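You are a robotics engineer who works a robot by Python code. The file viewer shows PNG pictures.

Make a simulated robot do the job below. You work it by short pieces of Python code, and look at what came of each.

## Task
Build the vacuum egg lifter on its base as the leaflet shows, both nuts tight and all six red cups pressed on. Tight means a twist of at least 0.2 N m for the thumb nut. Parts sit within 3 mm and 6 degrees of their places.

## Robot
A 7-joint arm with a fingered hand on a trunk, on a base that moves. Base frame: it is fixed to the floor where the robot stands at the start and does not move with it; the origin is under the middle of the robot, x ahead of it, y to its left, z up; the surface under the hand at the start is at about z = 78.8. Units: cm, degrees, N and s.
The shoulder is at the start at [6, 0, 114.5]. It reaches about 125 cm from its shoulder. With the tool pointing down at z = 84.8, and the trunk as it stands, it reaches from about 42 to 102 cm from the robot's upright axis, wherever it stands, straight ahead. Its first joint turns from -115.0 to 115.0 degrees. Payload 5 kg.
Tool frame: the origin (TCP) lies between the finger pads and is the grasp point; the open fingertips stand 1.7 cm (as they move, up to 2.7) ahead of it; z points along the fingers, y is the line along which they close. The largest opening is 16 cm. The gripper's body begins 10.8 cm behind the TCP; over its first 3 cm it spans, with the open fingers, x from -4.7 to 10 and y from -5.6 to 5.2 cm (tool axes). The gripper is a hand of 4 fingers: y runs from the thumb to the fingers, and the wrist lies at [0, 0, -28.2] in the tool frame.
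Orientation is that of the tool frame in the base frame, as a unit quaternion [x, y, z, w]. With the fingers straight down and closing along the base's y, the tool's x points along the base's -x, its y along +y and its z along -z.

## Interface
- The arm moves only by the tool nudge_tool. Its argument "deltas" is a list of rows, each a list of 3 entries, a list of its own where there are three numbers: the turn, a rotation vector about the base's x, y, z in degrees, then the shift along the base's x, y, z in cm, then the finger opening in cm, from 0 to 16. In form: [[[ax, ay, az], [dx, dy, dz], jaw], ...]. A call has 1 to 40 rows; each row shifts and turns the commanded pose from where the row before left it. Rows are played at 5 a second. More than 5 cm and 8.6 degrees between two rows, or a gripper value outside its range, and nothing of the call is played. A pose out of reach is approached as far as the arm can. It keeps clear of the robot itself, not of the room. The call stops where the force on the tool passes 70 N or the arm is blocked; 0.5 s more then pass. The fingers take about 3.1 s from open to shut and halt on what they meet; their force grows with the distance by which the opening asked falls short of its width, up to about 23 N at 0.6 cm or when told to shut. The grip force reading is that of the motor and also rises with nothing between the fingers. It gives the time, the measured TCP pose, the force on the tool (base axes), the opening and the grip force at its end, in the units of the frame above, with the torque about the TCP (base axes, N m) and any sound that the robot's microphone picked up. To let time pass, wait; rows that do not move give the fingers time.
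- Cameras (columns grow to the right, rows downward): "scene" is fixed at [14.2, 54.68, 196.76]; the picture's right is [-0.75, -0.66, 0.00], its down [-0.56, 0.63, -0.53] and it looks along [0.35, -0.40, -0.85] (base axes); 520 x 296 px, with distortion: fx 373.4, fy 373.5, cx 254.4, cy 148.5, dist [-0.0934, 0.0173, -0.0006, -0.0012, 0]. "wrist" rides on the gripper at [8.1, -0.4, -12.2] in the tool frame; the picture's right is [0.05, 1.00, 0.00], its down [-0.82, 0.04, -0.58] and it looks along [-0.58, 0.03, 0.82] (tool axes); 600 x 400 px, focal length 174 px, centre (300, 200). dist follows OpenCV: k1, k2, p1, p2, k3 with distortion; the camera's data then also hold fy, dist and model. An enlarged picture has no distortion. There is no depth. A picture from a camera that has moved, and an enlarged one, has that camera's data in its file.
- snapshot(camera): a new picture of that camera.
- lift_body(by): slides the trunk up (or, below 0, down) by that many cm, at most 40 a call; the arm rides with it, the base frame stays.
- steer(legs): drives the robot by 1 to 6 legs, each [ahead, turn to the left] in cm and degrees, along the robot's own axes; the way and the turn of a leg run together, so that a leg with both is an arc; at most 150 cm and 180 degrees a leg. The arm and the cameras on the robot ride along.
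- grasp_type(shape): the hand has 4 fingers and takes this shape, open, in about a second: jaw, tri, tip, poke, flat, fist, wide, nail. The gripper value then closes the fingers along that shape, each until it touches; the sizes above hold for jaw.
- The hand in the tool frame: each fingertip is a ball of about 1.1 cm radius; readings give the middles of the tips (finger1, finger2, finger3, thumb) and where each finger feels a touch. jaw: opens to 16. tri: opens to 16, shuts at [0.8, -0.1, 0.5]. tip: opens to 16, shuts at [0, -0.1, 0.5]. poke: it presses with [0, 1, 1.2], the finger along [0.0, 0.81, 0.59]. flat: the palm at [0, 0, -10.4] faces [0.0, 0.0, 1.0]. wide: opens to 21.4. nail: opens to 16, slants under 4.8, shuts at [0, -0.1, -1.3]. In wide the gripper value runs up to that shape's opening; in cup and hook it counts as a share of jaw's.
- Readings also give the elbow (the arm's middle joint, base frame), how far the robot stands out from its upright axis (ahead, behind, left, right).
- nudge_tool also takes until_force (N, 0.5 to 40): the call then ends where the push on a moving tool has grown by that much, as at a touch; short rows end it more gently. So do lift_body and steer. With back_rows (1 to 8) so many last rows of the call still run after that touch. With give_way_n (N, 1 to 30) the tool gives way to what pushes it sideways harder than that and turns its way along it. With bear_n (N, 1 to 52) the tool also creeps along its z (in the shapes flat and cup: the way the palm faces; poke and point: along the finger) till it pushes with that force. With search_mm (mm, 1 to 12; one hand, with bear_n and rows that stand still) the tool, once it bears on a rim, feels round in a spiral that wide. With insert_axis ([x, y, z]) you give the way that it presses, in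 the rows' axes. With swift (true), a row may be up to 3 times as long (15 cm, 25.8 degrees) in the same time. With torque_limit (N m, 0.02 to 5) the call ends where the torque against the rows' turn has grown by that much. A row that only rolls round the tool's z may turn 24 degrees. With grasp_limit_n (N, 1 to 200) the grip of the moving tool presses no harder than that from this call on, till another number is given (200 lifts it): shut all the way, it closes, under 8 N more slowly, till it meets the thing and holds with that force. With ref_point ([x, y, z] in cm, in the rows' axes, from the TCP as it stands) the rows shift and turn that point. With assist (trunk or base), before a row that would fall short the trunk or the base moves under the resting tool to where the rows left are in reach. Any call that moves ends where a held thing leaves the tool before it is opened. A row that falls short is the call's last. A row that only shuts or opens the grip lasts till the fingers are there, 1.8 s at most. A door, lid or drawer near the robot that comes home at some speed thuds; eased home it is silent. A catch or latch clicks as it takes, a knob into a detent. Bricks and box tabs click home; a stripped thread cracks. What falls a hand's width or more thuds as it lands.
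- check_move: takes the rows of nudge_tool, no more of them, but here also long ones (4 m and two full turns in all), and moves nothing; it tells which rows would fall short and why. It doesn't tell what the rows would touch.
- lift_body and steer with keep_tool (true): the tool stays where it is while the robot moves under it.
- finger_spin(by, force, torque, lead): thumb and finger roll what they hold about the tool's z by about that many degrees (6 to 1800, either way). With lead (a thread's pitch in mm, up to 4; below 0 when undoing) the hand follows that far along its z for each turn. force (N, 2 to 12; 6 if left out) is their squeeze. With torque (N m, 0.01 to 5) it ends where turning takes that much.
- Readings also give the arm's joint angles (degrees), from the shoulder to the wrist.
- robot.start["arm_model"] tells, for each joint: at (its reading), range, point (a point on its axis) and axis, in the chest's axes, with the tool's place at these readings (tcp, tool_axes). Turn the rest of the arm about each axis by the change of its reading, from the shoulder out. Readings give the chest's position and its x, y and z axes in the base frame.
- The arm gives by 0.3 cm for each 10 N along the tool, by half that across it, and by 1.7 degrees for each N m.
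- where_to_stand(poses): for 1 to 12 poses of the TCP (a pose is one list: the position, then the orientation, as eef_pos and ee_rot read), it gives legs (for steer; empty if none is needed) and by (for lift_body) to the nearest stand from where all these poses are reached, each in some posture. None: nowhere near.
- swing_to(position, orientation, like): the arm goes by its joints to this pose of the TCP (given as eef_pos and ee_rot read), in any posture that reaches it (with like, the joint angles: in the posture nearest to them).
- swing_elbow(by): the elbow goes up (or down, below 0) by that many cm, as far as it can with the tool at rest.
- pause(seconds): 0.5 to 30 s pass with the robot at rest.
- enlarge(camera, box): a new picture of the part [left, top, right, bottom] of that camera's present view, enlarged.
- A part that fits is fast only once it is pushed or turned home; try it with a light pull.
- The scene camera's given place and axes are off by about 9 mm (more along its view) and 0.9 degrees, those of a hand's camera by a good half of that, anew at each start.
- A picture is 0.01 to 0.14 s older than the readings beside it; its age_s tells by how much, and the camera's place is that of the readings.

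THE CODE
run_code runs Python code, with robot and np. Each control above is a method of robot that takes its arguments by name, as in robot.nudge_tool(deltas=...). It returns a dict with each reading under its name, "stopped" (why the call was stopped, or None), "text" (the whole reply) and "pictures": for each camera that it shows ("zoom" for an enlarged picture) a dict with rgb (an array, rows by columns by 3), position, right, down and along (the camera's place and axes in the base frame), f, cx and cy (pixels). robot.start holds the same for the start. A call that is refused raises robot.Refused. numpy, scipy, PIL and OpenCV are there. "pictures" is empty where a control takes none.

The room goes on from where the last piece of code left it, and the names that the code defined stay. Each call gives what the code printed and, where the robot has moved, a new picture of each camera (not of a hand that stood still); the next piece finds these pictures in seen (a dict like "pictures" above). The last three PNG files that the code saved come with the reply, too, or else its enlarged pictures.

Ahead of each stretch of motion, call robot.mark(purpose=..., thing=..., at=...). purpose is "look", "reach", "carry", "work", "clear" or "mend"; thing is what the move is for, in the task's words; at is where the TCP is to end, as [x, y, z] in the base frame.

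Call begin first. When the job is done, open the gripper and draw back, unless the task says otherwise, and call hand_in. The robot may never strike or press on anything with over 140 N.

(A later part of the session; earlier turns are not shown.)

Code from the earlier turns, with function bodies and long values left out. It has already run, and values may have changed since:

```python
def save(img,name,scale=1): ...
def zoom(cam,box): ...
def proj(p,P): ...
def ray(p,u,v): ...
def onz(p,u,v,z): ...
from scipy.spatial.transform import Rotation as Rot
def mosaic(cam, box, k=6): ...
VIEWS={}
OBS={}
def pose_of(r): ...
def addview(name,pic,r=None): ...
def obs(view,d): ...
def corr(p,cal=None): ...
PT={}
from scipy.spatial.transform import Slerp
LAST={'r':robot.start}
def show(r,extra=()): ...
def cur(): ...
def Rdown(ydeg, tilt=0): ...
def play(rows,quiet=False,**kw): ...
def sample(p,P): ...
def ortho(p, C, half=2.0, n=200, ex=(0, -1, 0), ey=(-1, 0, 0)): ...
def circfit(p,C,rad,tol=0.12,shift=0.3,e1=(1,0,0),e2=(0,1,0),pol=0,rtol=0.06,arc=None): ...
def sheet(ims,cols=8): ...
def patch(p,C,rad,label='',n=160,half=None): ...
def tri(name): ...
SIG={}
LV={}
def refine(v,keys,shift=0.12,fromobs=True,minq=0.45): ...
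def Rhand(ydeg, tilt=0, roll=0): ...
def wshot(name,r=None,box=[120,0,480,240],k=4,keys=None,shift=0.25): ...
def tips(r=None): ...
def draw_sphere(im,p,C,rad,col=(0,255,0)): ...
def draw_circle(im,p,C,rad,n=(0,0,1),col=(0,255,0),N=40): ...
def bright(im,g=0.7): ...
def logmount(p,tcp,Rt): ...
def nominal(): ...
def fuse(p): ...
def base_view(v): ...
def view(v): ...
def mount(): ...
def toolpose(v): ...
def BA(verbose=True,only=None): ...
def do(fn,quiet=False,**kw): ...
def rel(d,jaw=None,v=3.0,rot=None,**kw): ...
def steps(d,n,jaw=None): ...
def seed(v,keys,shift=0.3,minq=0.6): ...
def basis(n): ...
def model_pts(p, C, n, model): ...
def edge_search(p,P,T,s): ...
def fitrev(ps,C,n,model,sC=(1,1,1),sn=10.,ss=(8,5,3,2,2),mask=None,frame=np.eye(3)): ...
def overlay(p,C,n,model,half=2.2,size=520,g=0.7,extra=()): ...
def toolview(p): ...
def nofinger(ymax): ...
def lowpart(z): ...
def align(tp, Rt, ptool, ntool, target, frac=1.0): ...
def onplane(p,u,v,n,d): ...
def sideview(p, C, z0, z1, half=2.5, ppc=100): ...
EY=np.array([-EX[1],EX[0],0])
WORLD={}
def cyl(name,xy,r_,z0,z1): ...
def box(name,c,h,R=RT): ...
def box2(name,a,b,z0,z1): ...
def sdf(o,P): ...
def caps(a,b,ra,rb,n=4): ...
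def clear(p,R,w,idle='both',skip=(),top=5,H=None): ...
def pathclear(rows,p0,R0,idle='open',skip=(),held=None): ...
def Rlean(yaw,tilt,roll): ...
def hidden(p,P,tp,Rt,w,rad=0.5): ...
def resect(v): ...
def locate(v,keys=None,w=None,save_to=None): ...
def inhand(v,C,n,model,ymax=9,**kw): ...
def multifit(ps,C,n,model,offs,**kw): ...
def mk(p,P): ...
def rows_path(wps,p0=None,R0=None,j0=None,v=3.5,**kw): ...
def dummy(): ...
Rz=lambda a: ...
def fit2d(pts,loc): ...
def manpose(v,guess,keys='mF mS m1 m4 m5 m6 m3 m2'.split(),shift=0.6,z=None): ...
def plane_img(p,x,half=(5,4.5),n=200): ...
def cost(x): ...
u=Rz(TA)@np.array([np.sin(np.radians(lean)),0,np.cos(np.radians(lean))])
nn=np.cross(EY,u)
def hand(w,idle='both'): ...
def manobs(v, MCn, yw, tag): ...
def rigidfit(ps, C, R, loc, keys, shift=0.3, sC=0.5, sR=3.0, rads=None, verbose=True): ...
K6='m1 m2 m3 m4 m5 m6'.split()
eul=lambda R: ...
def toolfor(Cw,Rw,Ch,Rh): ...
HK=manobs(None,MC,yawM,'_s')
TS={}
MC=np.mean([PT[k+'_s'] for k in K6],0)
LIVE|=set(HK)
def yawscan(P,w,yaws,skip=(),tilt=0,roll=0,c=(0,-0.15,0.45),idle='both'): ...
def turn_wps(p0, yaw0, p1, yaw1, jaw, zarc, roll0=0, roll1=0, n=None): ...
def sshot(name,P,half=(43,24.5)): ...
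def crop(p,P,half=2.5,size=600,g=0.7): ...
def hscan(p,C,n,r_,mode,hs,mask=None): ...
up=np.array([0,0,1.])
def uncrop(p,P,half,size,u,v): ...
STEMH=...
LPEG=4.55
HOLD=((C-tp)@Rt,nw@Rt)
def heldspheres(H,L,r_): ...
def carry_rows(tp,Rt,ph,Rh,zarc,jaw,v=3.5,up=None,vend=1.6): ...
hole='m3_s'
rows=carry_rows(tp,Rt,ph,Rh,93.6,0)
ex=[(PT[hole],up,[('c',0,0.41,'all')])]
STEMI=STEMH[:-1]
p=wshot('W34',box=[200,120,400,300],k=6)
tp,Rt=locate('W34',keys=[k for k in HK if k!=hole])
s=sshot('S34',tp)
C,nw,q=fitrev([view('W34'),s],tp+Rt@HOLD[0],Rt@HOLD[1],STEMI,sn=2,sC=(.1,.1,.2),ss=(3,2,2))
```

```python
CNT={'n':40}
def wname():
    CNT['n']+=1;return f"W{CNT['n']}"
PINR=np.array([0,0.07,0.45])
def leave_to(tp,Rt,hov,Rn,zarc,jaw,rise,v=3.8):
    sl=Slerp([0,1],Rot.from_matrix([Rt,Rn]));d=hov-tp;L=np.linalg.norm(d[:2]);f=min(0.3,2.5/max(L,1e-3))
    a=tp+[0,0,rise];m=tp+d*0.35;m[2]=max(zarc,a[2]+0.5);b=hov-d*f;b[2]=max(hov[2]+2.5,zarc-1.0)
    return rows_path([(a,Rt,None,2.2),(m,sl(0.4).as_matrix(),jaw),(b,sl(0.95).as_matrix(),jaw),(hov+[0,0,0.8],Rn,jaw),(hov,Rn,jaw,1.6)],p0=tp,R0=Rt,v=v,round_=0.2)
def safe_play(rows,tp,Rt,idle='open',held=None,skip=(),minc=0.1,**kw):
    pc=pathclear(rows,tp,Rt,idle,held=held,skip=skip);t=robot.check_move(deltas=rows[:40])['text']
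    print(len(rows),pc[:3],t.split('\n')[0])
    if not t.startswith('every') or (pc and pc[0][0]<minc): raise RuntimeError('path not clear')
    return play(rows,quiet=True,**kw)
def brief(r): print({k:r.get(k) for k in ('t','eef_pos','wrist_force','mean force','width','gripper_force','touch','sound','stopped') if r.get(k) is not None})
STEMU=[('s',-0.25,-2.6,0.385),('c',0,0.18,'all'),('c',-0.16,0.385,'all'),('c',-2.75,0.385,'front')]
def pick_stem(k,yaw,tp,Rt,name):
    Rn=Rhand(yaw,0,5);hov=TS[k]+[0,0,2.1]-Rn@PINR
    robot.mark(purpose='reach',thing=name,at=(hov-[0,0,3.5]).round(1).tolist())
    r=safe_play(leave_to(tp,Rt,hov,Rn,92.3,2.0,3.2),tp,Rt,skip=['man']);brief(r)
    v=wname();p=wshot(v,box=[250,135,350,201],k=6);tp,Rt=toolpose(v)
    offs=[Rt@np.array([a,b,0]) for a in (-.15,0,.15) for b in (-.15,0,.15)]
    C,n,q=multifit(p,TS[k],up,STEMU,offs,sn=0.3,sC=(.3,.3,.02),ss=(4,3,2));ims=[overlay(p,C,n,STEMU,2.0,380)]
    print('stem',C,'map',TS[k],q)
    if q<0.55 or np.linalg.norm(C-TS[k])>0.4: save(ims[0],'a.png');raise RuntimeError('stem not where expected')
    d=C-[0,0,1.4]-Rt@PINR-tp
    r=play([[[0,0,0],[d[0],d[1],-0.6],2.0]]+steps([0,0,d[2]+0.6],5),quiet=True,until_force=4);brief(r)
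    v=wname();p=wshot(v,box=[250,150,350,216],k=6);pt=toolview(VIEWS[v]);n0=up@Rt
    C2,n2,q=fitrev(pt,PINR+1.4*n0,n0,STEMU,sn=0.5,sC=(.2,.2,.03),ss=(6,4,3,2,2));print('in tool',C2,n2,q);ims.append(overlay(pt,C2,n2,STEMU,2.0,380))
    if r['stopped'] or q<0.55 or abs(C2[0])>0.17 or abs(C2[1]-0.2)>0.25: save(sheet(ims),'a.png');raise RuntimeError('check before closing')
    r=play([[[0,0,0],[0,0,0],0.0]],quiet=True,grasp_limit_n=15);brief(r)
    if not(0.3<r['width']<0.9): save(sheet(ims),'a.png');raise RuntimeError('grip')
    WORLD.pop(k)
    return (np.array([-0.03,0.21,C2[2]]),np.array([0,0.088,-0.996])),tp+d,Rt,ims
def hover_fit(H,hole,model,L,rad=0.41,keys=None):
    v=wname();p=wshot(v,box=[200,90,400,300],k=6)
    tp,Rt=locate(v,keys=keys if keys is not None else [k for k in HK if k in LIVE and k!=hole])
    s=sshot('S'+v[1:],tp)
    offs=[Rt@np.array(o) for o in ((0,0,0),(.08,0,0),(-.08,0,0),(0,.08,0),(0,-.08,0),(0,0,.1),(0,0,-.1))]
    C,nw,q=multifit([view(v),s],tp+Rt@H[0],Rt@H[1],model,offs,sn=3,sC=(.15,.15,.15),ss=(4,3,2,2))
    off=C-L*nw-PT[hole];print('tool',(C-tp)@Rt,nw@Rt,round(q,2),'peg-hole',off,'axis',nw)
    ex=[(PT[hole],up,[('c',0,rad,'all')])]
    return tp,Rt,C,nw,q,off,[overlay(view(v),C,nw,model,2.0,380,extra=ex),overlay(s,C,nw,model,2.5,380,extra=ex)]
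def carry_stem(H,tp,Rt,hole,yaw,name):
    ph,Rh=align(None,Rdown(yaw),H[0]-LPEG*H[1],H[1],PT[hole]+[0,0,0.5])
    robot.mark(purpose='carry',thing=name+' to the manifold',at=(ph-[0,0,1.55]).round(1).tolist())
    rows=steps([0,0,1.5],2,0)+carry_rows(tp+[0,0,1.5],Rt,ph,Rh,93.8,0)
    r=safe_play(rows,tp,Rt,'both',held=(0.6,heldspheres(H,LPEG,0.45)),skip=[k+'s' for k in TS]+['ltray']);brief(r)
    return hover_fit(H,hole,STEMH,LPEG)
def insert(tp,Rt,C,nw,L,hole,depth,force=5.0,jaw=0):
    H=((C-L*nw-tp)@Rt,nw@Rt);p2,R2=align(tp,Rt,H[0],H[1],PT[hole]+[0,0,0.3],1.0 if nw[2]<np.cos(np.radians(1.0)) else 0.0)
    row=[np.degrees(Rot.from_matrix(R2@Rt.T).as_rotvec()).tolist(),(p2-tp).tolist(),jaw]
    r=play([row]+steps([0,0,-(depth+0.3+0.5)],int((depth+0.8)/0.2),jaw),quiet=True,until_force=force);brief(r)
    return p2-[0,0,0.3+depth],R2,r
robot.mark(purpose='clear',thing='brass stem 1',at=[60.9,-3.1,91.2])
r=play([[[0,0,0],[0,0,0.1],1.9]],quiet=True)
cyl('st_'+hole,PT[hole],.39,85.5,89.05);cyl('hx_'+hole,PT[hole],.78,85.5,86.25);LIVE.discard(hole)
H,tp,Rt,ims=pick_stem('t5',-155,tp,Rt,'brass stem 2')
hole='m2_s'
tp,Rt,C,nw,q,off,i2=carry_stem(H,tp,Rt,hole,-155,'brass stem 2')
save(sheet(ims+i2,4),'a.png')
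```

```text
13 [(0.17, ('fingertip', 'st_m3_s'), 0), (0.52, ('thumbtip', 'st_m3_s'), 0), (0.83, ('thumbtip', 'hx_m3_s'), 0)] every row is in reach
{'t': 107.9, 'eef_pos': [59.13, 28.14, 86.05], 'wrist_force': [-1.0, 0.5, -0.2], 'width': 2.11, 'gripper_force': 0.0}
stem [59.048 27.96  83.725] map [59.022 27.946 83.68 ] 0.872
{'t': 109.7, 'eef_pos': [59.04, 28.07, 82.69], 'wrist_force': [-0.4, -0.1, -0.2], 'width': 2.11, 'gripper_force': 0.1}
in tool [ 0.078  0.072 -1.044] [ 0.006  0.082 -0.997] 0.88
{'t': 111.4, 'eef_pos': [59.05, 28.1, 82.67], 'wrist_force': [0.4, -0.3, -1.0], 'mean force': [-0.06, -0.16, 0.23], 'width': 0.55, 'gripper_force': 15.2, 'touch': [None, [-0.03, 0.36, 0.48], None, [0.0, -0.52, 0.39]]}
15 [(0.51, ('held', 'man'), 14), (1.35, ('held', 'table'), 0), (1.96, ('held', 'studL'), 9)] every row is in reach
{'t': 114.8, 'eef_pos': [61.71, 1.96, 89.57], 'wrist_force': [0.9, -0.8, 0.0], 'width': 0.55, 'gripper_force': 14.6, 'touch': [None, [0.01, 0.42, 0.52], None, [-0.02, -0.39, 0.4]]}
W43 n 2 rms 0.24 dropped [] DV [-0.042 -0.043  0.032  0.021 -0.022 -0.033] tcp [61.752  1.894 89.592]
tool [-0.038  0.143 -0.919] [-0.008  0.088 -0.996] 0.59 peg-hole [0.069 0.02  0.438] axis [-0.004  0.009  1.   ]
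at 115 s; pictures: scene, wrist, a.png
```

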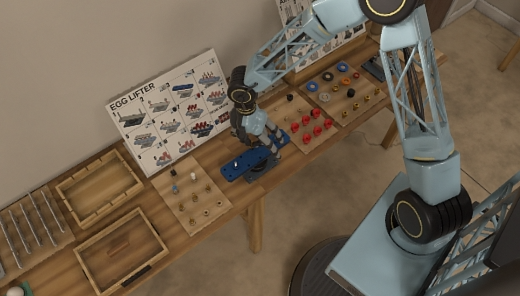

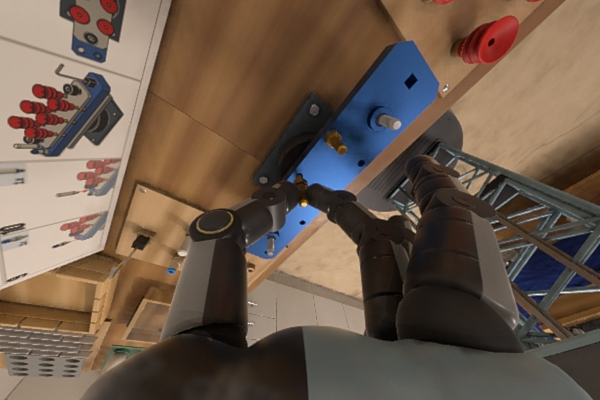

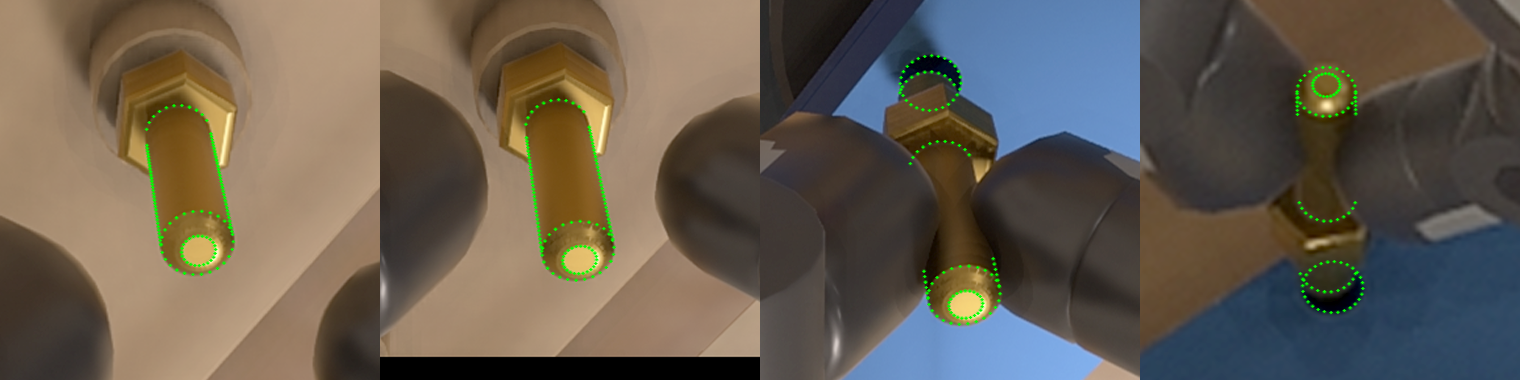

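```python
def seat_check(H,hole,model,want,tol=0.13):
    v=wname();p=wshot(v,box=[200,90,400,300],k=6)
    tp,Rt=locate(v,keys=[k for k in HK if k in LIVE and k!=hole]);s=sshot('S'+v[1:],tp)
    offs=[Rt@np.array(o) for o in ((0,0,0),(0,0,-.12),(.08,0,0),(-.08,0,0))]
    C,nw,q=multifit([view(v),s],tp+Rt@H[0],Rt@H[1],model,offs,sn=2,sC=(.12,.12,.2),ss=(3,2,2))
    print('seat: top-hole',C-PT[hole],'axis',nw,round(q,2))
    ims=[overlay(view(v),C,nw,model,2.0,380),overlay(s,C,nw,model,2.5,380)]
    if abs(C[2]-PT[hole][2]-want)>tol: save(sheet(ims),'a.png');raise RuntimeError('not seated')
    return tp,Rt,ims
def finish_stem(tp,Rt,C,nw,hole,name):
    H=((C-tp)@Rt,nw@Rt)
    p2,R2,r=insert(tp,Rt,C,nw,LPEG,hole,1.05,5.0)
    tp,Rt,ims=seat_check(H,hole,STEMI,3.53)
    robot.mark(purpose='clear',thing=name,at=(tp+[0,0,3.2]).round(1).tolist())
    r=play([[[0,0,0],[0,0,0.0],1.9]],quiet=True)
    cyl('st_'+hole,PT[hole],.39,85.5,89.05);cyl('hx_'+hole,PT[hole],.78,85.5,86.25);LIVE.discard(hole)
    return tp,Rt,ims
tp,Rt,i0=finish_stem(tp,Rt,C,nw,hole,'brass stem 2')
H,tp,Rt,ims=pick_stem('t6',-155,tp,Rt,'brass stem 3')
hole='m1_s'
tp,Rt,C,nw,q,off,i2=carry_stem(H,tp,Rt,hole,-158,'brass stem 3')
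save(sheet(i0+ims+i2,3),'a.png')
```

```text
STOPPED: stopped in row 10: the force on the tool changed by as much as was asked; the commanded pose now lies on the row's line, as far along as the tool got
{'t': 117.3, 'eef_pos': [61.67, 1.93, 88.2], 'wrist_force': [0.3, -0.9, 2.9], 'width': 0.58, 'gripper_force': 15.0, 'touch': [None, [-0.01, 0.39, 0.54], None, [0.06, -0.39, 0.35]], 'stopped': "stopped in row 10: the force on the tool changed by as much as was asked; the commanded pose now lies on the row's line, as far along as the tool got"}
W44 n 2 rms 0.29 dropped [] DV [-0.004 -0.038  0.014  0.01   0.006 -0.05 ] tcp [61.738  1.826 88.138]
seat: top-hole [ 0.025 -0.02   3.58 ] axis [-0.005 -0.004  1.   ] 0.53
13 [(0.21, ('fingertip', 'st_m2_s'), 0), (0.49, ('thumbtip', 'st_m2_s'), 0), (0.98, ('thumbtip', 'hx_m2_s'), 0)] every row is in reach
{'t': 121.9, 'eef_pos': [59.99, 33.33, 86.2], 'wrist_force': [-0.4, -0.3, -0.3], 'width': 1.87, 'gripper_force': 0.0}
stem [59.997 33.345 83.719] map [60.023 33.358 83.68 ] 0.864
{'t': 123.8, 'eef_pos': [60.12, 33.58, 82.68], 'wrist_force': [0.2, 0.3, -0.4], 'width': 1.87, 'gripper_force': 0.1}
in tool [-0.002  0.261 -0.919] [ 0.     0.111 -0.994] 0.416
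Traceback (most recent call last):
  File "code78", line 20, in <module>
    H,tp,Rt,ims=pick_stem('t6',-155,tp,Rt,'brass stem 3')
                ~~~~~~~~~^^^^^^^^^^^^^^^^^^^^^^^^^^^^^^^^
  File "code77", line 30, in pick_stem
    if r['stopped'] or q<0.55 or abs(C2[0])>0.17 or abs(C2[1]-0.2)>0.25: save(sheet(ims),'a.png');raise RuntimeError('check before closing')
                                                                                                  ^^^^^^^^^^^^^^^^^^^^^^^^^^^^^^^^^^^^^^^^^^
RuntimeError: check before closing
at 124 s; pictures: scene, wrist, a.png
```

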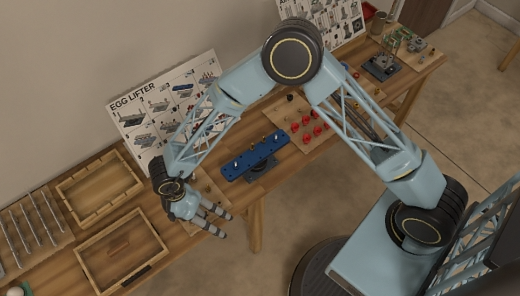

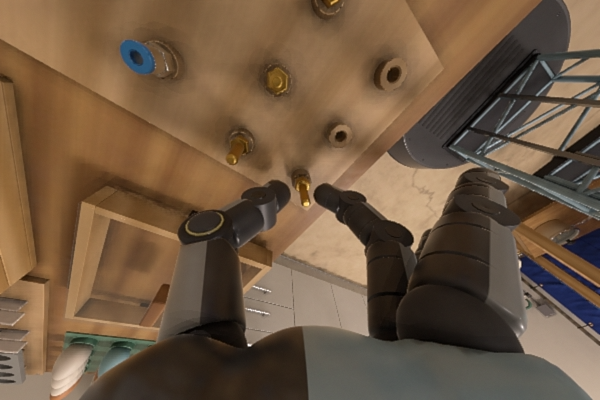

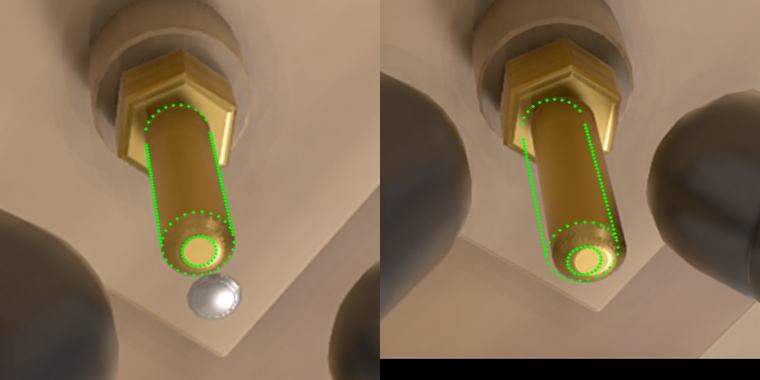

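```python
def close_on(k,model,top_h,pin,Rt,ims,jaw_mid,force=15,wlim=(0.3,0.9),box=[250,150,350,216],v=None):
    if v is None: v=wname();wshot(v,box=box,k=6)
    pt=toolview(VIEWS[v]);n0=up@Rt;C0=pin+top_h*n0
    offs=[np.array([a,b,0]) for a in (-.12,0,.12) for b in (-.24,-.12,0,.12,.24)]
    C2,n2,q=multifit(pt,C0,n0,model,offs,sn=0.5,sC=(.2,.2,.03),ss=(3,2,2));e=C2-C0;print('off in tool',e,round(q,2));ims.append(overlay(pt,C2,n2,model,2.2,380))
    if q<0.55 or np.abs(e[:2]).max()>0.45: save(sheet(ims),'a.png');raise RuntimeError('check before closing')
    d=Rt@np.array([e[0],e[1],0]);d[2]=0
    rows=([[[0,0,0],d.tolist(),jaw_mid]] if np.linalg.norm(d)>0.08 else [])+[[[0,0,0],[0,0,0],0.0]]
    r=play(rows,quiet=True,grasp_limit_n=force);brief(r)
    if not(wlim[0]<r['width']<wlim[1]): save(sheet(ims),'a.png');raise RuntimeError('grip')
    WORLD.pop(k,None)
    return C2
def pick_stem(k,yaw,tp,Rt,name):
    Rn=Rhand(yaw,0,5);hov=TS[k]+[0,0,2.1]-Rn@PINR
    robot.mark(purpose='reach',thing=name,at=(hov-[0,0,3.5]).round(1).tolist())
    r=safe_play(leave_to(tp,Rt,hov,Rn,92.3,2.0,3.2),tp,Rt,skip=['man']);brief(r)
    v=wname();p=wshot(v,box=[250,135,350,201],k=6);tp,Rt=toolpose(v)
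    offs=[Rt@np.array([a,b,0]) for a in (-.15,0,.15) for b in (-.15,0,.15)]
    C,n,q=multifit(p,TS[k],up,STEMU,offs,sn=0.3,sC=(.3,.3,.02),ss=(4,3,2));ims=[overlay(p,C,n,STEMU,2.0,380)]
    print('stem',C,'map',TS[k],q)
    if q<0.55 or np.linalg.norm(C-TS[k])>0.4: save(ims[0],'a.png');raise RuntimeError('stem not where expected')
    d=C-[0,0,1.4]-Rt@PINR-tp
    r=play([[[0,0,0],[d[0],d[1],-0.6],2.0]]+steps([0,0,d[2]+0.6],5),quiet=True,until_force=4);brief(r)
    if r['stopped']: raise RuntimeError('touched on the way down')
    C2=close_on(k,STEMU,1.4,PINR,Rt,ims,1.5)
    return (np.array([-0.03,0.17,-0.95]),np.array([0,0.088,-0.996])),tp+d,Rt,ims
v=f"W{CNT['n']}";tp,Rt=toolpose(v);ims=[]
C2=close_on('t6',STEMU,1.4,PINR,Rt,ims,1.5,v=v)
H=(np.array([-0.03,0.17,-0.95]),np.array([0,0.088,-0.996]));tp=TS['t6']-[0,0,1.4]-Rt@PINR
hole='m1_s'
tp,Rt,C,nw,q,off,i2=carry_stem(H,tp,Rt,hole,-158,'brass stem 3')
save(sheet(ims+i2,3),'a.png')
```

```text
off in tool [ 0.136  0.122 -0.155] 0.83
{'t': 125.5, 'eef_pos': [60.15, 33.47, 82.68], 'wrist_force': [0.1, -0.3, -0.4], 'width': 0.43, 'gripper_force': 14.8, 'touch': [None, [-0.04, 0.31, 0.55], None, [0.04, -0.32, 0.37]]}
15 [(0.51, ('held', 'man'), 14), (1.21, ('held', 'table'), 0), (1.46, ('held', 'studL'), 11)] every row is in reach
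{'t': 129.0, 'eef_pos': [62.47, 6.8, 89.49], 'wrist_force': [-1.2, 0.3, -0.2], 'width': 0.43, 'gripper_force': 14.9, 'touch': [None, [0.04, 0.29, 0.56], None, [0.04, -0.41, 0.35]]}
W47 n 2 rms 0.05 dropped [] DV [ 0.037 -0.02  -0.006  0.017  0.028 -0.001] tcp [62.554  6.66  89.53 ]
tool [-0.026  0.059 -1.014] [ 0.014  0.075 -0.997] 0.57 peg-hole [-0.014 -0.043  0.465] axis [ 0.019 -0.005  1.   ]
at 129 s; pictures: scene, wrist, a.png
```

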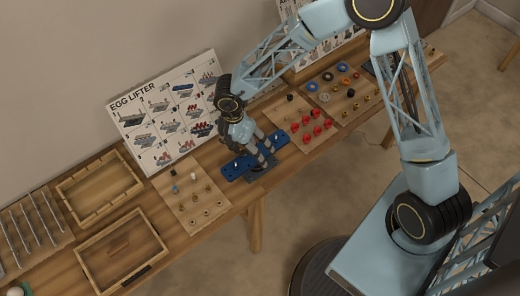

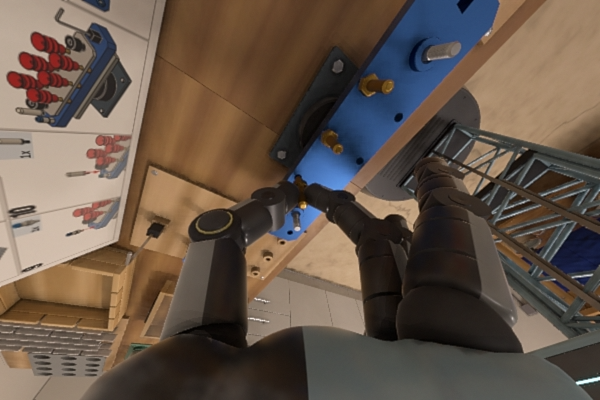

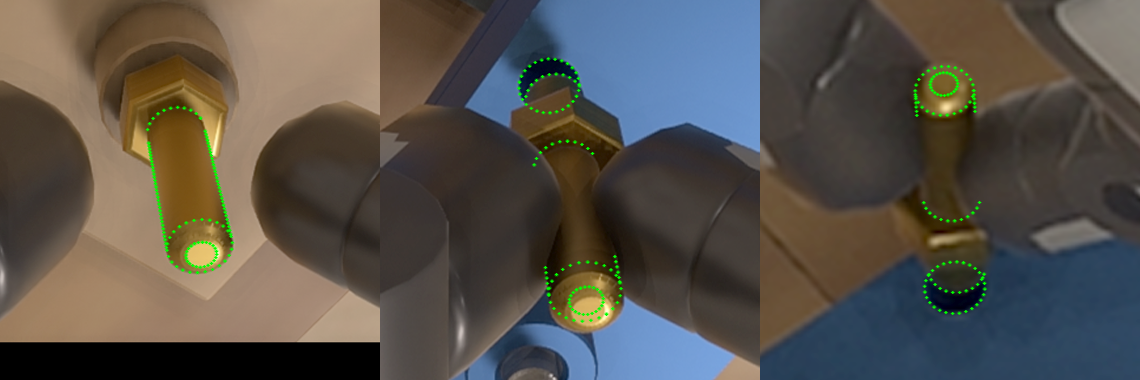

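```python
STEMU=[('s',-0.25,-2.6,0.39),('c',0,0.18,'all'),('c',-0.16,0.39,'all'),('c',-2.78,0.39,'front')]
STEMH=[('s',-0.2,-0.7,0.39),('c',0,0.18,'all'),('c',-0.16,0.39,'all'),('c',-2.78,0.39,'front'),('c',-4.6,0.385,'front')];STEMI=STEMH[:-1];LPEG=4.6
v='W47';offs=[Rt@np.array([a,b,c]) for a in (-.08,0) for b in (0,.06) for c in (0,-.1)]
C,nw,q=multifit([view(v),view('S47')],C,nw,STEMH,offs,sn=3,sC=(.15,.15,.15),ss=(4,3,2,2));print((C-tp)@Rt,nw,q,C-LPEG*nw-PT[hole])
tp,Rt,i0=finish_stem(tp,Rt,C,nw,hole,'brass stem 3')
print(yawscan(TS['t1']-[0,0,1.4],2.0,range(-200,-139,5),skip=['t1','t1s'],roll=5))
H,tp,Rt,ims=pick_stem('t1',-172,tp,Rt,'brass stem 4')
hole='m6_s'
tp,Rt,C,nw,q,off,i2=carry_stem(H,tp,Rt,hole,-152,'brass stem 4')
save(sheet(i0+ims+i2,3),'a.png')
```

```text
[-0.094  0.08  -1.112] [0.007 0.011 1.   ] 0.686046511627907 [ 0.001 -0.061  0.514]
STOPPED: stopped in row 10: the force on the tool changed by as much as was asked; the commanded pose now lies on the row's line, as far along as the tool got
{'t': 131.5, 'eef_pos': [62.44, 6.88, 87.99], 'wrist_force': [-0.3, -0.9, 2.4], 'width': 0.45, 'gripper_force': 15.1, 'touch': [None, [-0.04, 0.39, 0.45], None, [-0.02, -0.38, 0.46]], 'stopped': "stopped in row 10: the force on the tool changed by as much as was asked; the commanded pose now lies on the row's line, as far along as the tool got"}
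W48 n 2 rms 0.18 dropped [] DV [-0.035 -0.064  0.001  0.019 -0.017 -0.037] tcp [62.564  6.735 87.963]
seat: top-hole [0.022 0.043 3.586] axis [0.009 0.005 1.   ] 0.67
-200:1.76 -195:1.63 -190:1.54 -185:1.45 -180:1.37 -175:1.35 -170:1.16 -165:0.77 -160:0.27 -155:-0.35 -150:-0.96 -145:-1.55 -140:-1.85
9 [(0.25, ('fingertip', 'st_m1_s'), 1), (0.44, ('thumbtip', 'st_m1_s'), 0), (0.78, ('thumbtip', 'hx_m1_s'), 0)] every row is in reach
{'t': 135.3, 'eef_pos': [64.57, 21.62, 86.19], 'wrist_force': [1.2, -0.1, 0.3], 'width': 2.16, 'gripper_force': 0.1}
stem [64.473 21.384 83.713] map [64.464 21.397 83.714] 0.9291338582677166
{'t': 137.1, 'eef_pos': [64.51, 21.47, 82.73], 'wrist_force': [0.4, -0.4, -0.2], 'width': 2.16, 'gripper_force': 0.0}
off in tool [-0.041 -0.025 -0.   ] 0.92
{'t': 138.8, 'eef_pos': [64.5, 21.48, 82.73], 'wrist_force': [0.1, 0.8, -0.1], 'mean force': [0.09, 0.06, 0.01], 'width': 0.54, 'gripper_force': 15.6, 'touch': [None, [-0.11, 0.46, 0.44], None, [-0.19, -0.31, 0.49]]}
15 [(0.51, ('held', 'man'), 14), (1.19, ('held', 'table'), 0), (1.41, ('idle1', 'man'), 0)] every row is in reach
{'t': 142.5, 'eef_pos': [56.35, -2.17, 89.69], 'wrist_force': [1.1, 0.3, -0.3], 'width': 0.54, 'gripper_force': 14.9, 'touch': [None, [-0.1, 0.39, 0.5], None, [-0.12, -0.48, 0.41]]}
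no features
tool [-0.114  0.115 -0.924] [-0.004  0.087 -0.996] 0.6 peg-hole [-0.051  0.057  0.512] axis [0.004 0.    1.   ]
at 143 s; pictures: scene, wrist, a.png
```

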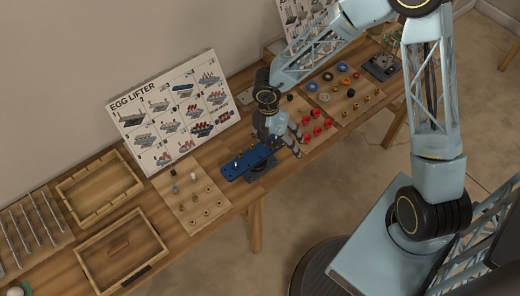

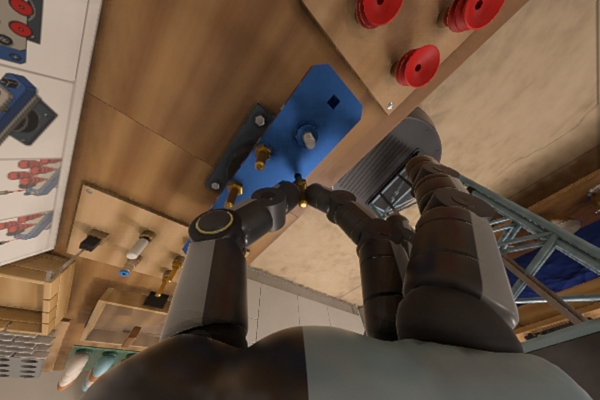

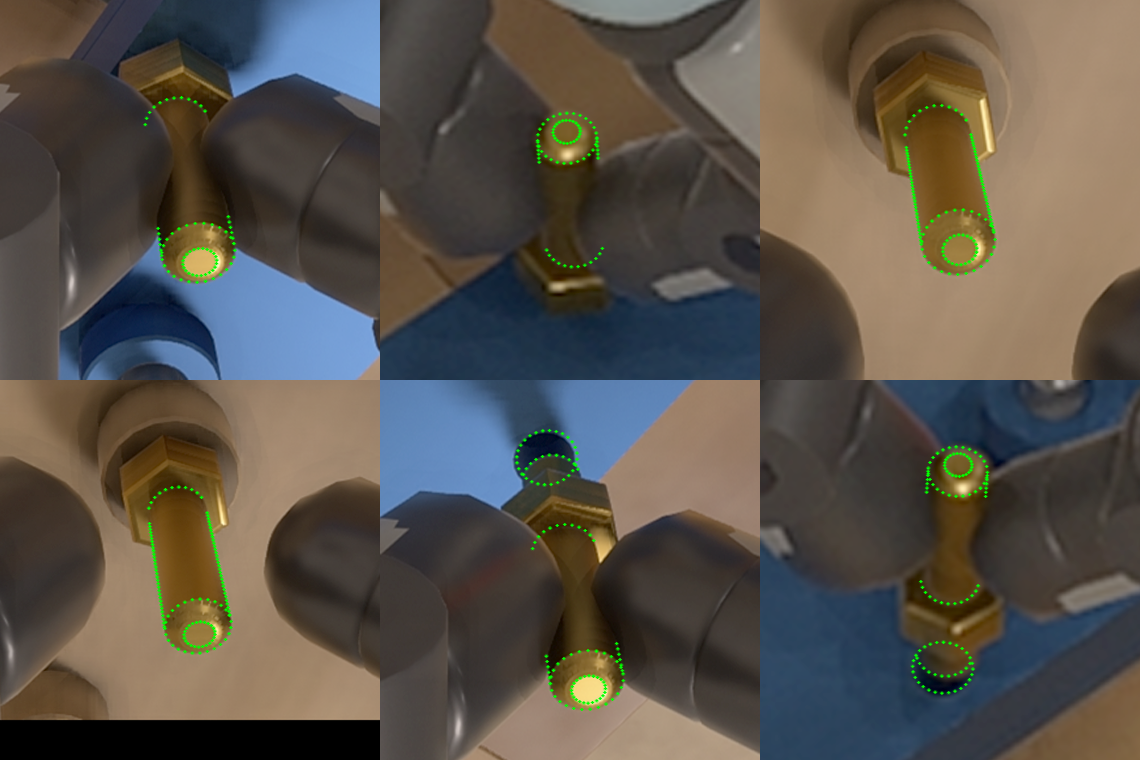

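```python
def add_hole_obs(v,hole,rad=0.41):
    p=view(v);offs=[np.array([a,b,0]) for a in (-.1,0,.1) for b in (-.1,0,.1)]
    def mk(p_,P):
        D=P-P.mean(0);V=(p_['position']-P.mean(0))*[1,1,0];return (D@V)/np.linalg.norm(V)>-0.12
    C,n,q=multifit(p,PT[hole],up,[('c',0,rad,'front')],offs,sn=0.01,sC=(.15,.15,.001),ss=(4,3,2),mask=mk)
    if q>0.8: OBS[hole][v]=proj(p,C)[0];SIG[hole,v]=0.8;resect(v)
    print('hole seen off by',C-PT[hole],round(q,2))
def hover_fit(H,hole,model,L,rad=0.41,keys=None,v=None):
    if v is None: v=wname();p=wshot(v,box=[200,90,400,300],k=6)
    tp,Rt=locate(v,keys=keys if keys is not None else [k for k in HK if k in LIVE and k!=hole])
    add_hole_obs(v,hole,rad);tp,Rt=toolpose(v)
    s=sshot('S'+v[1:],tp)
    offs=[Rt@np.array(o) for o in ((0,0,0),(.08,0,0),(-.08,0,0),(0,.08,0),(0,-.08,0),(0,0,.1),(0,0,-.1),(-.08,-.08,-.1),(-.08,0,-.1))]
    C,nw,q=multifit([view(v),s],tp+Rt@H[0],Rt@H[1],model,offs,sn=3,sC=(.15,.15,.15),ss=(4,3,2,2))
    off=C-L*nw-PT[hole];print('tool',(C-tp)@Rt,nw@Rt,round(q,2),'peg-hole',off,'axis',nw)
    ex=[(PT[hole],up,[('c',0,rad,'all')])]
    return tp,Rt,C,nw,q,off,[overlay(view(v),C,nw,model,2.0,380,extra=ex),overlay(s,C,nw,model,2.5,380,extra=ex)]
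tp,Rt,C,nw,q,off,i2=hover_fit(((C-tp)@Rt,nw@Rt),hole,STEMH,LPEG,v=f"W{CNT['n']}")
tp,Rt,i0=finish_stem(tp,Rt,C,nw,hole,'brass stem 4')
H,tp,Rt,ims=pick_stem('t2',-158,tp,Rt,'brass stem 5')
hole='m5_s'
tp,Rt,C,nw,q,off,i2=carry_stem(H,tp,Rt,hole,-152,'brass stem 5')
save(sheet(i0+ims+i2,3),'a.png')
```

```text
no features
hole seen off by [0.017 0.047 0.   ] 1.0
tool [-0.121  0.115 -0.915] [-0.004  0.087 -0.996] 0.62 peg-hole [-0.073  0.02   0.492] axis [0.003 0.001 1.   ]
STOPPED: stopped in row 10: the force on the tool changed by as much as was asked; the commanded pose now lies on the row's line, as far along as the tool got
{'t': 145.1, 'eef_pos': [56.43, -2.21, 88.1], 'wrist_force': [-0.9, -0.5, 2.3], 'width': 0.58, 'gripper_force': 14.8, 'touch': [None, [-0.12, 0.41, 0.51], None, [-0.14, -0.35, 0.35]], 'stopped': "stopped in row 10: the force on the tool changed by as much as was asked; the commanded pose now lies on the row's line, as far along as the tool got"}
no features
seat: top-hole [-0.019  0.065  3.615] axis [-0.001 -0.002  1.   ] 0.63
13 [(0.22, ('fingertip', 'st_m6_s'), 0), (0.47, ('thumbtip', 'st_m6_s'), 0), (0.96, ('thumbtip', 'hx_m6_s'), 0)] every row is in reach
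{'t': 149.7, 'eef_pos': [65.63, 26.81, 86.28], 'wrist_force': [0.6, 0.0, 0.1], 'width': 1.81, 'gripper_force': 0.1}
stem [65.487 26.814 83.722] map [65.435 26.807 83.721] 0.9133858267716536
{'t': 151.6, 'eef_pos': [65.3, 27.0, 82.74], 'wrist_force': [-0.2, -0.1, -0.1], 'width': 1.81, 'gripper_force': 0.0}
off in tool [ 0.155 -0.082  0.006] 0.91
{'t': 153.2, 'eef_pos': [65.46, 26.93, 82.76], 'wrist_force': [-0.2, 0.2, 0.3], 'width': 0.43, 'gripper_force': 14.8, 'touch': [None, [0.0, 0.35, 0.57], None, [0.04, -0.37, 0.39]]}
15 [(0.51, ('held', 'man'), 14), (1.2, ('held', 'table'), 0), (1.48, ('thumbtip', 'st_m2_s'), 14)] every row is in reach
{'t': 156.6, 'eef_pos': [57.22, 2.5, 89.7], 'wrist_force': [0.1, 0.3, -0.7], 'width': 0.42, 'gripper_force': 15.4, 'touch': [None, [0.02, 0.42, 0.55], None, [-0.01, -0.41, 0.43]]}
no features
hole seen off by [-0.005  0.027  0.   ] 1.0
tool [-0.083  0.11  -1.006] [-0.001  0.094 -0.996] 0.61 peg-hole [-0.019 -0.127  0.561] axis [-0.004  0.     1.   ]
at 157 s; pictures: scene, wrist, a.png
```

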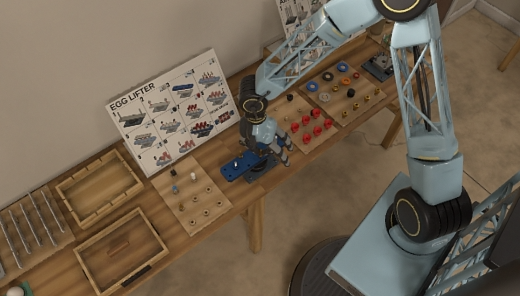

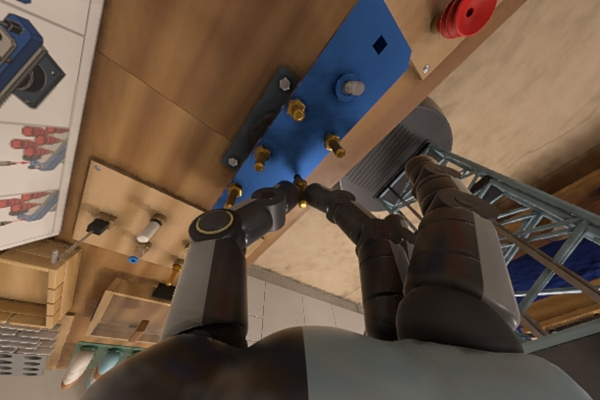

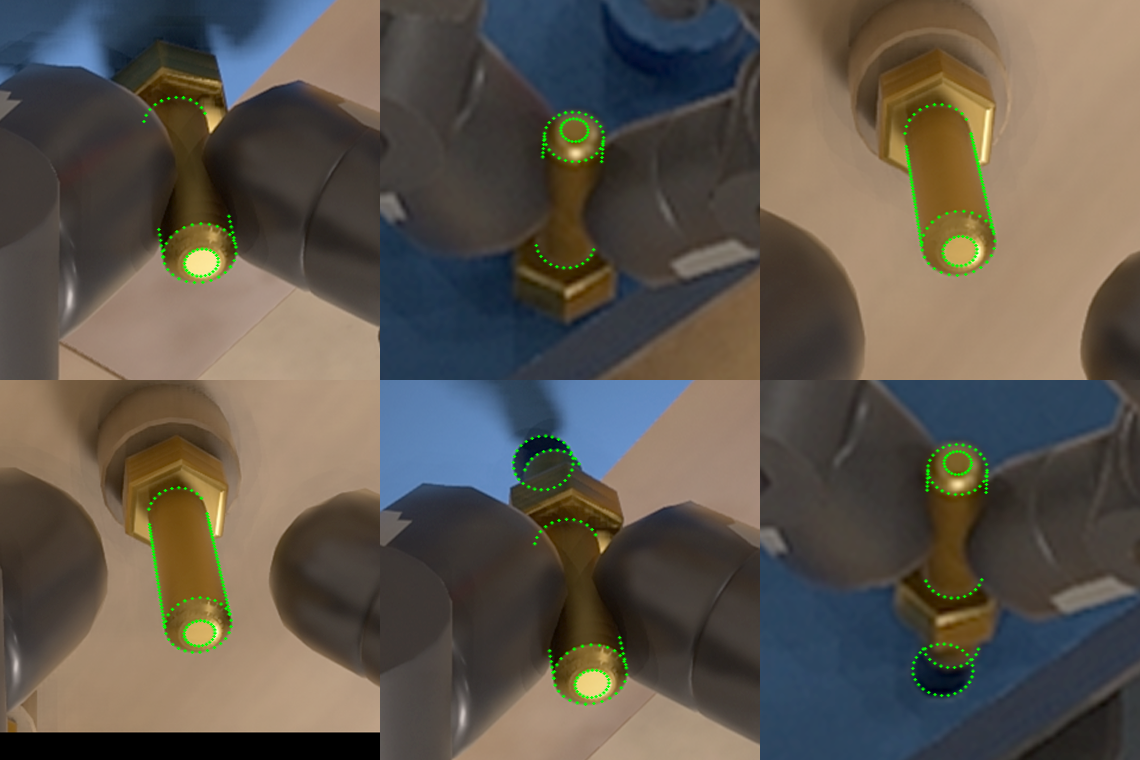

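```python
tp,Rt,i0=finish_stem(tp,Rt,C,nw,hole,'brass stem 5')
H,tp,Rt,ims=pick_stem('t3',-158,tp,Rt,'brass stem 6')
hole='m4_s'
tp,Rt,C,nw,q,off,i2=carry_stem(H,tp,Rt,hole,-158,'brass stem 6')
save(sheet(i0+ims+i2,3),'a.png')
```

```text
STOPPED: stopped in row 10: the force on the tool changed by as much as was asked; the commanded pose now lies on the row's line, as far along as the tool got
{'t': 159.1, 'eef_pos': [57.37, 2.66, 88.08], 'wrist_force': [-0.6, -0.8, 2.3], 'width': 0.34, 'gripper_force': 15.0, 'touch': [None, [0.0, 0.35, 0.5], None, [-0.02, -0.42, 0.39]], 'stopped': "stopped in row 10: the force on the tool changed by as much as was asked; the commanded pose now lies on the row's line, as far along as the tool got"}
no features
seat: top-hole [0.017 0.072 3.572] axis [-0.002  0.008  1.   ] 0.67
13 [(0.21, ('fingertip', 'st_m5_s'), 0), (0.49, ('thumbtip', 'st_m5_s'), 0), (0.93, ('thumbtip', 'hx_m5_s'), 0)] every row is in reach
{'t': 163.9, 'eef_pos': [66.44, 32.43, 86.28], 'wrist_force': [0.1, 0.2, 0.5], 'width': 2.01, 'gripper_force': 0.0}
stem [66.43  32.277 83.693] map [66.418 32.222 83.68 ] 0.905511811023622
{'t': 165.8, 'eef_pos': [66.66, 32.41, 82.62], 'wrist_force': [-0.6, 0.6, 0.4], 'width': 2.01, 'gripper_force': 0.1}
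off in tool [-0.063  0.191 -0.116] 0.91
{'t': 167.3, 'eef_pos': [66.4, 32.29, 82.51], 'wrist_force': [-0.7, 0.0, -0.2], 'width': 0.42, 'gripper_force': 14.9, 'touch': [None, [-0.01, 0.32, 0.53], None, [0.04, -0.41, 0.39]]}
15 [(0.51, ('held', 'man'), 14), (1.17, ('held', 'table'), 0), (1.31, ('thumbtip', 'studL'), 14)] every row is in reach
{'t': 170.8, 'eef_pos': [58.32, 7.6, 89.49], 'wrist_force': [0.2, -0.6, -1.1], 'width': 0.45, 'gripper_force': 14.7, 'touch': [None, [-0.07, 0.32, 0.46], None, [-0.01, -0.3, 0.39]]}
no features
hole seen off by [0.176 0.044 0.   ] 1.0
tool [ 0.041  0.097 -1.183] [ 0.004  0.092 -0.996] 0.67 peg-hole [ 0.001 -0.074  0.587] axis [ 0.003 -0.001  1.   ]
at 171 s; pictures: scene, wrist, a.png
```

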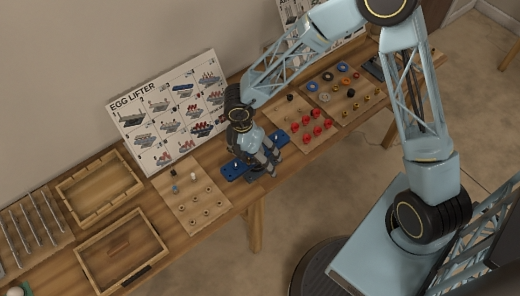

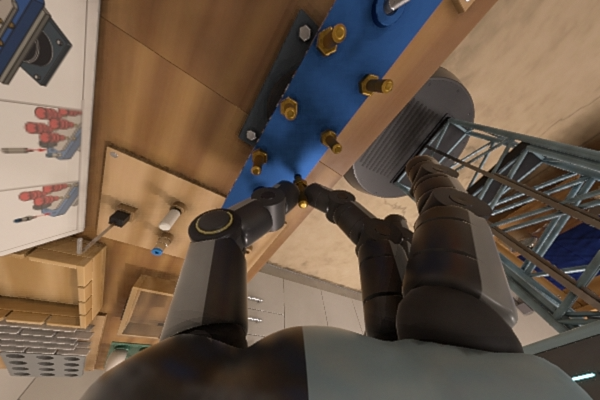

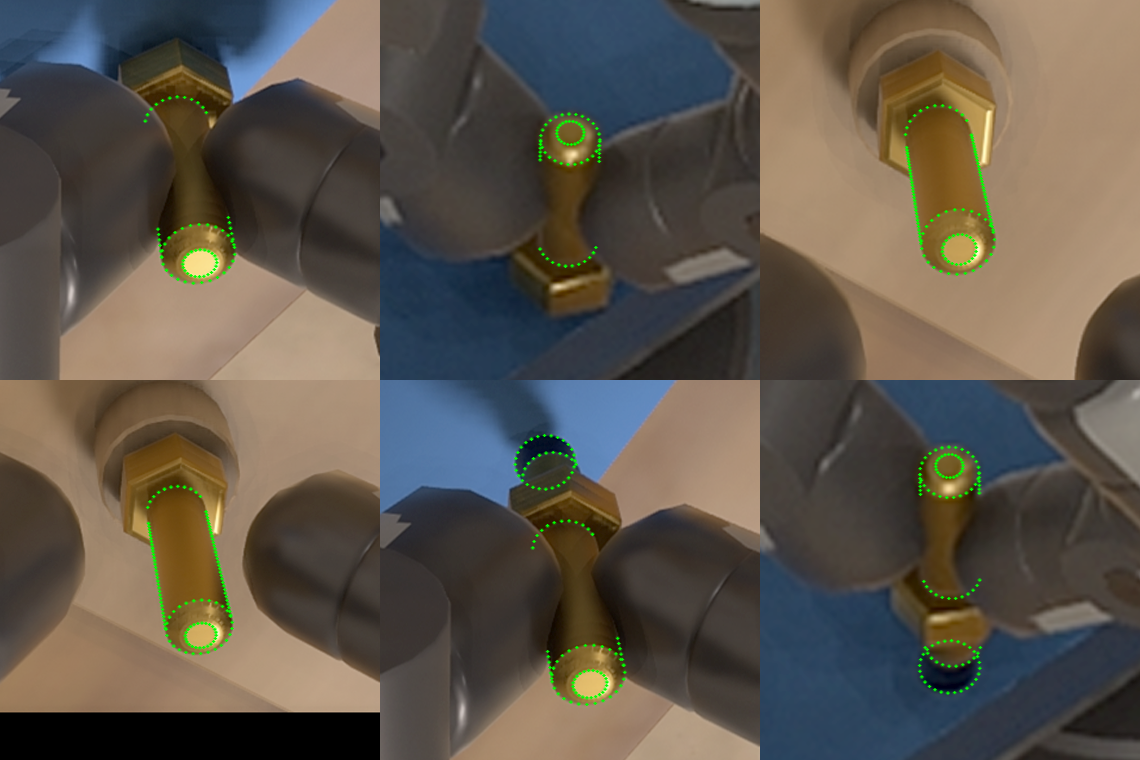

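```python
tp,Rt,i0=finish_stem(tp,Rt,C,nw,hole,'brass stem 6')
PK='p1 p2 p3 p4 p5 p6 pA pB'.split()
PLOC={'p1':(2.2,5,0),'p2':(2.2,0,0),'p3':(2.2,-5,0),'p4':(-2.2,5,0),'p5':(-2.2,0,0),'p6':(-2.2,-5,0),'pA':(0,8.8,0),'pB':(0,-8.8,0)}
t,yawP,e=fit2d({k:PT[k] for k in PK},PLOC);PC=np.array([t[0],t[1],LV['plate']]);print(PC,yawP,e)
box('plate',[PC[0],PC[1],PC[2]-0.25],[3.2,10.4,0.25],Rz(yawP))
b1=np.array([73.0,-37.0,85.4]);box('leaflet2',b1-EY*21+u*15+nn*0.2,[0.2,21,15],np.stack([nn,EY,u],1));box2('obox',(72.45,-36.58),(88,-90),78.3,85.6)
Rn=Rhand(yawP-180,0,1.5);pg=PC+[0,0,-0.3]-Rn@np.array([0,0,0.47]);print(pg,clear(pg,Rn,7.6,'jaw',top=8))
robot.mark(purpose='reach',thing='steel plate',at=pg.round(1).tolist())
sl=Slerp([0,1],Rot.from_matrix([Rt,Rn]))
rows=rows_path([(tp+[0,0,3.2],Rt,None,2.2),([61,3,94],sl(0.15).as_matrix(),3),([74,-18,93],sl(0.9).as_matrix(),7),(pg+[-1,0.5,9],Rn,9)],p0=tp,R0=Rt,v=3.8,round_=0.2)
r=safe_play(rows,tp,Rt,skip=['man']);brief(r)
print(clear(*cur(),16,'jaw'))
save(sheet(i0),'a.png')
```

```text
STOPPED: stopped in row 10: the force on the tool changed by as much as was asked; the commanded pose now lies on the row's line, as far along as the tool got
{'t': 173.3, 'eef_pos': [58.17, 7.72, 87.98], 'wrist_force': [0.2, -0.9, 2.2], 'width': 0.41, 'gripper_force': 15.1, 'touch': [None, [0.02, 0.37, 0.45], None, [0.01, -0.4, 0.44]], 'stopped': "stopped in row 10: the force on the tool changed by as much as was asked; the commanded pose now lies on the row's line, as far along as the tool got"}
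no features
seat: top-hole [0.024 0.068 3.595] axis [ 0.002 -0.     1.   ] 0.69
[ 80.649 -24.423  80.664] -10.133031975692623 [0.002 0.002 0.003 0.002 0.    0.001 0.004 0.002]
[ 80.661 -24.425  80.834] [(0.3, 'fingertip', 'plate'), (0.3, 'idle1', 'plate'), (0.3, 'idle3', 'plate'), (0.36, 'thumbtip', 'platetray'), (0.48, 'thumbtip', 'plate'), (0.53, 'thumbtip', 'table'), (0.59, 'fingertip', 'platetray'), (0.59, 'idle1', 'platetray')]
14 [(0.23, ('fingertip', 'st_m4_s'), 0), (0.46, ('thumbtip', 'st_m4_s'), 0), (0.53, ('thumbtip', 'studL'), 0)] every row is in reach
{'t': 178.1, 'eef_pos': [79.48, -23.92, 89.77], 'wrist_force': [0.1, -0.1, -0.8], 'width': 7.31, 'gripper_force': 0.0}
[]
at 178 s; pictures: scene, wrist, a.png
```

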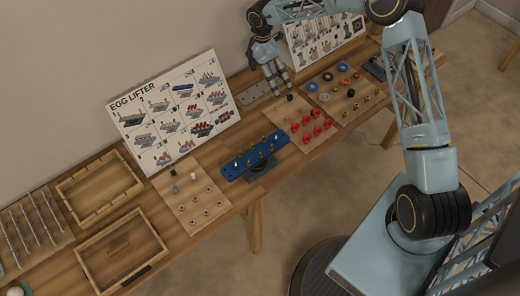

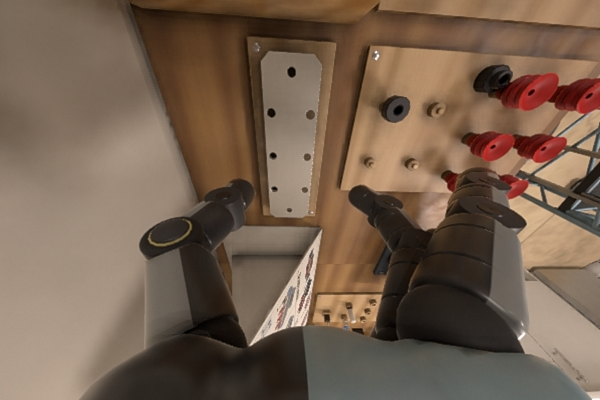

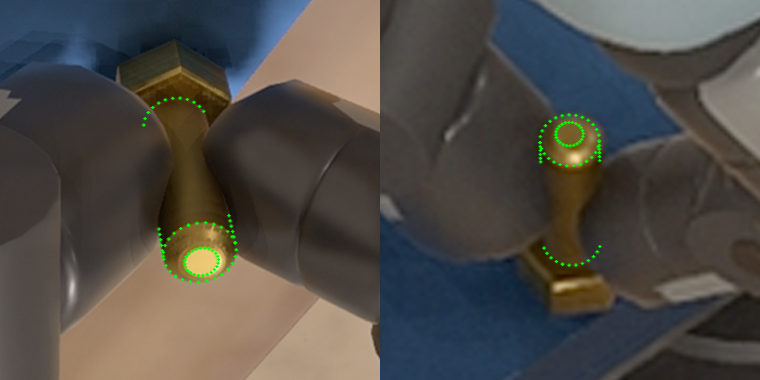

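```python
r=do('grasp_type',shape='jaw');LAST['jaw']=16
vP=wname();p=wshot(vP,box=[230,30,590,230],k=6)
tp,Rt=locate(vP,keys=PK+['c2','c3','c5','c6'],w=16)
save(bright(p['rgb']),'a.png',0.7)
s=sshot('Sst',MC+[0,0,2],half=(50,36))
ST={};ims=[]
for k in K6:
    C,n,q=multifit(s,PT[k+'_s']+[0,0,3.57],up,STEMU,[np.array([a,b,0]) for a in (-.1,0,.1) for b in (-.1,0,.1)],sn=0.05,sC=(.2,.2,.01),ss=(3,2,2));print(k,C-PT[k+'_s'],round(q,2));ST[k]=C
save(bright(s['rgb']),'b.png',2.2)
```

```text
t: 179.2 | eef_pos: [79.47, -23.89, 89.77] | ee_rot: [-0.642, 0.766, 0.011, -0.009] | wrist_force: [-0.3, 0.4, 0.3] | torque: [0.0, 0.0, -0.04] | width: 15.86 | gripper_force: 0.1 | fingertips: [[3.04, 9.23, 0.6], [0.03, 8.93, 0.69], [-2.99, 9.16, 0.54], [0.0, -8.77, 0.57]] | joint angles: [40.5, 54.7, 37.3, 82.1, 143.8, -57.3, 15.9]
W61 n 10 rms 0.32 dropped ['p3'] DV [ 0.03   0.053 -0.023 -0.012 -0.046  0.066] tcp [ 79.548 -24.     89.766]
m1 [0.079 0.01  3.57 ] 0.77
m2 [ 0.056 -0.025  3.57 ] 0.8
m3 [0.037 0.014 3.57 ] 0.8
m4 [0.014 0.014 3.57 ] 0.79
m5 [0.027 0.021 3.57 ] 0.8
m6 [ 0.019 -0.008  3.57 ] 0.78
at 179 s; pictures: scene, wrist, a.png, b.png
```

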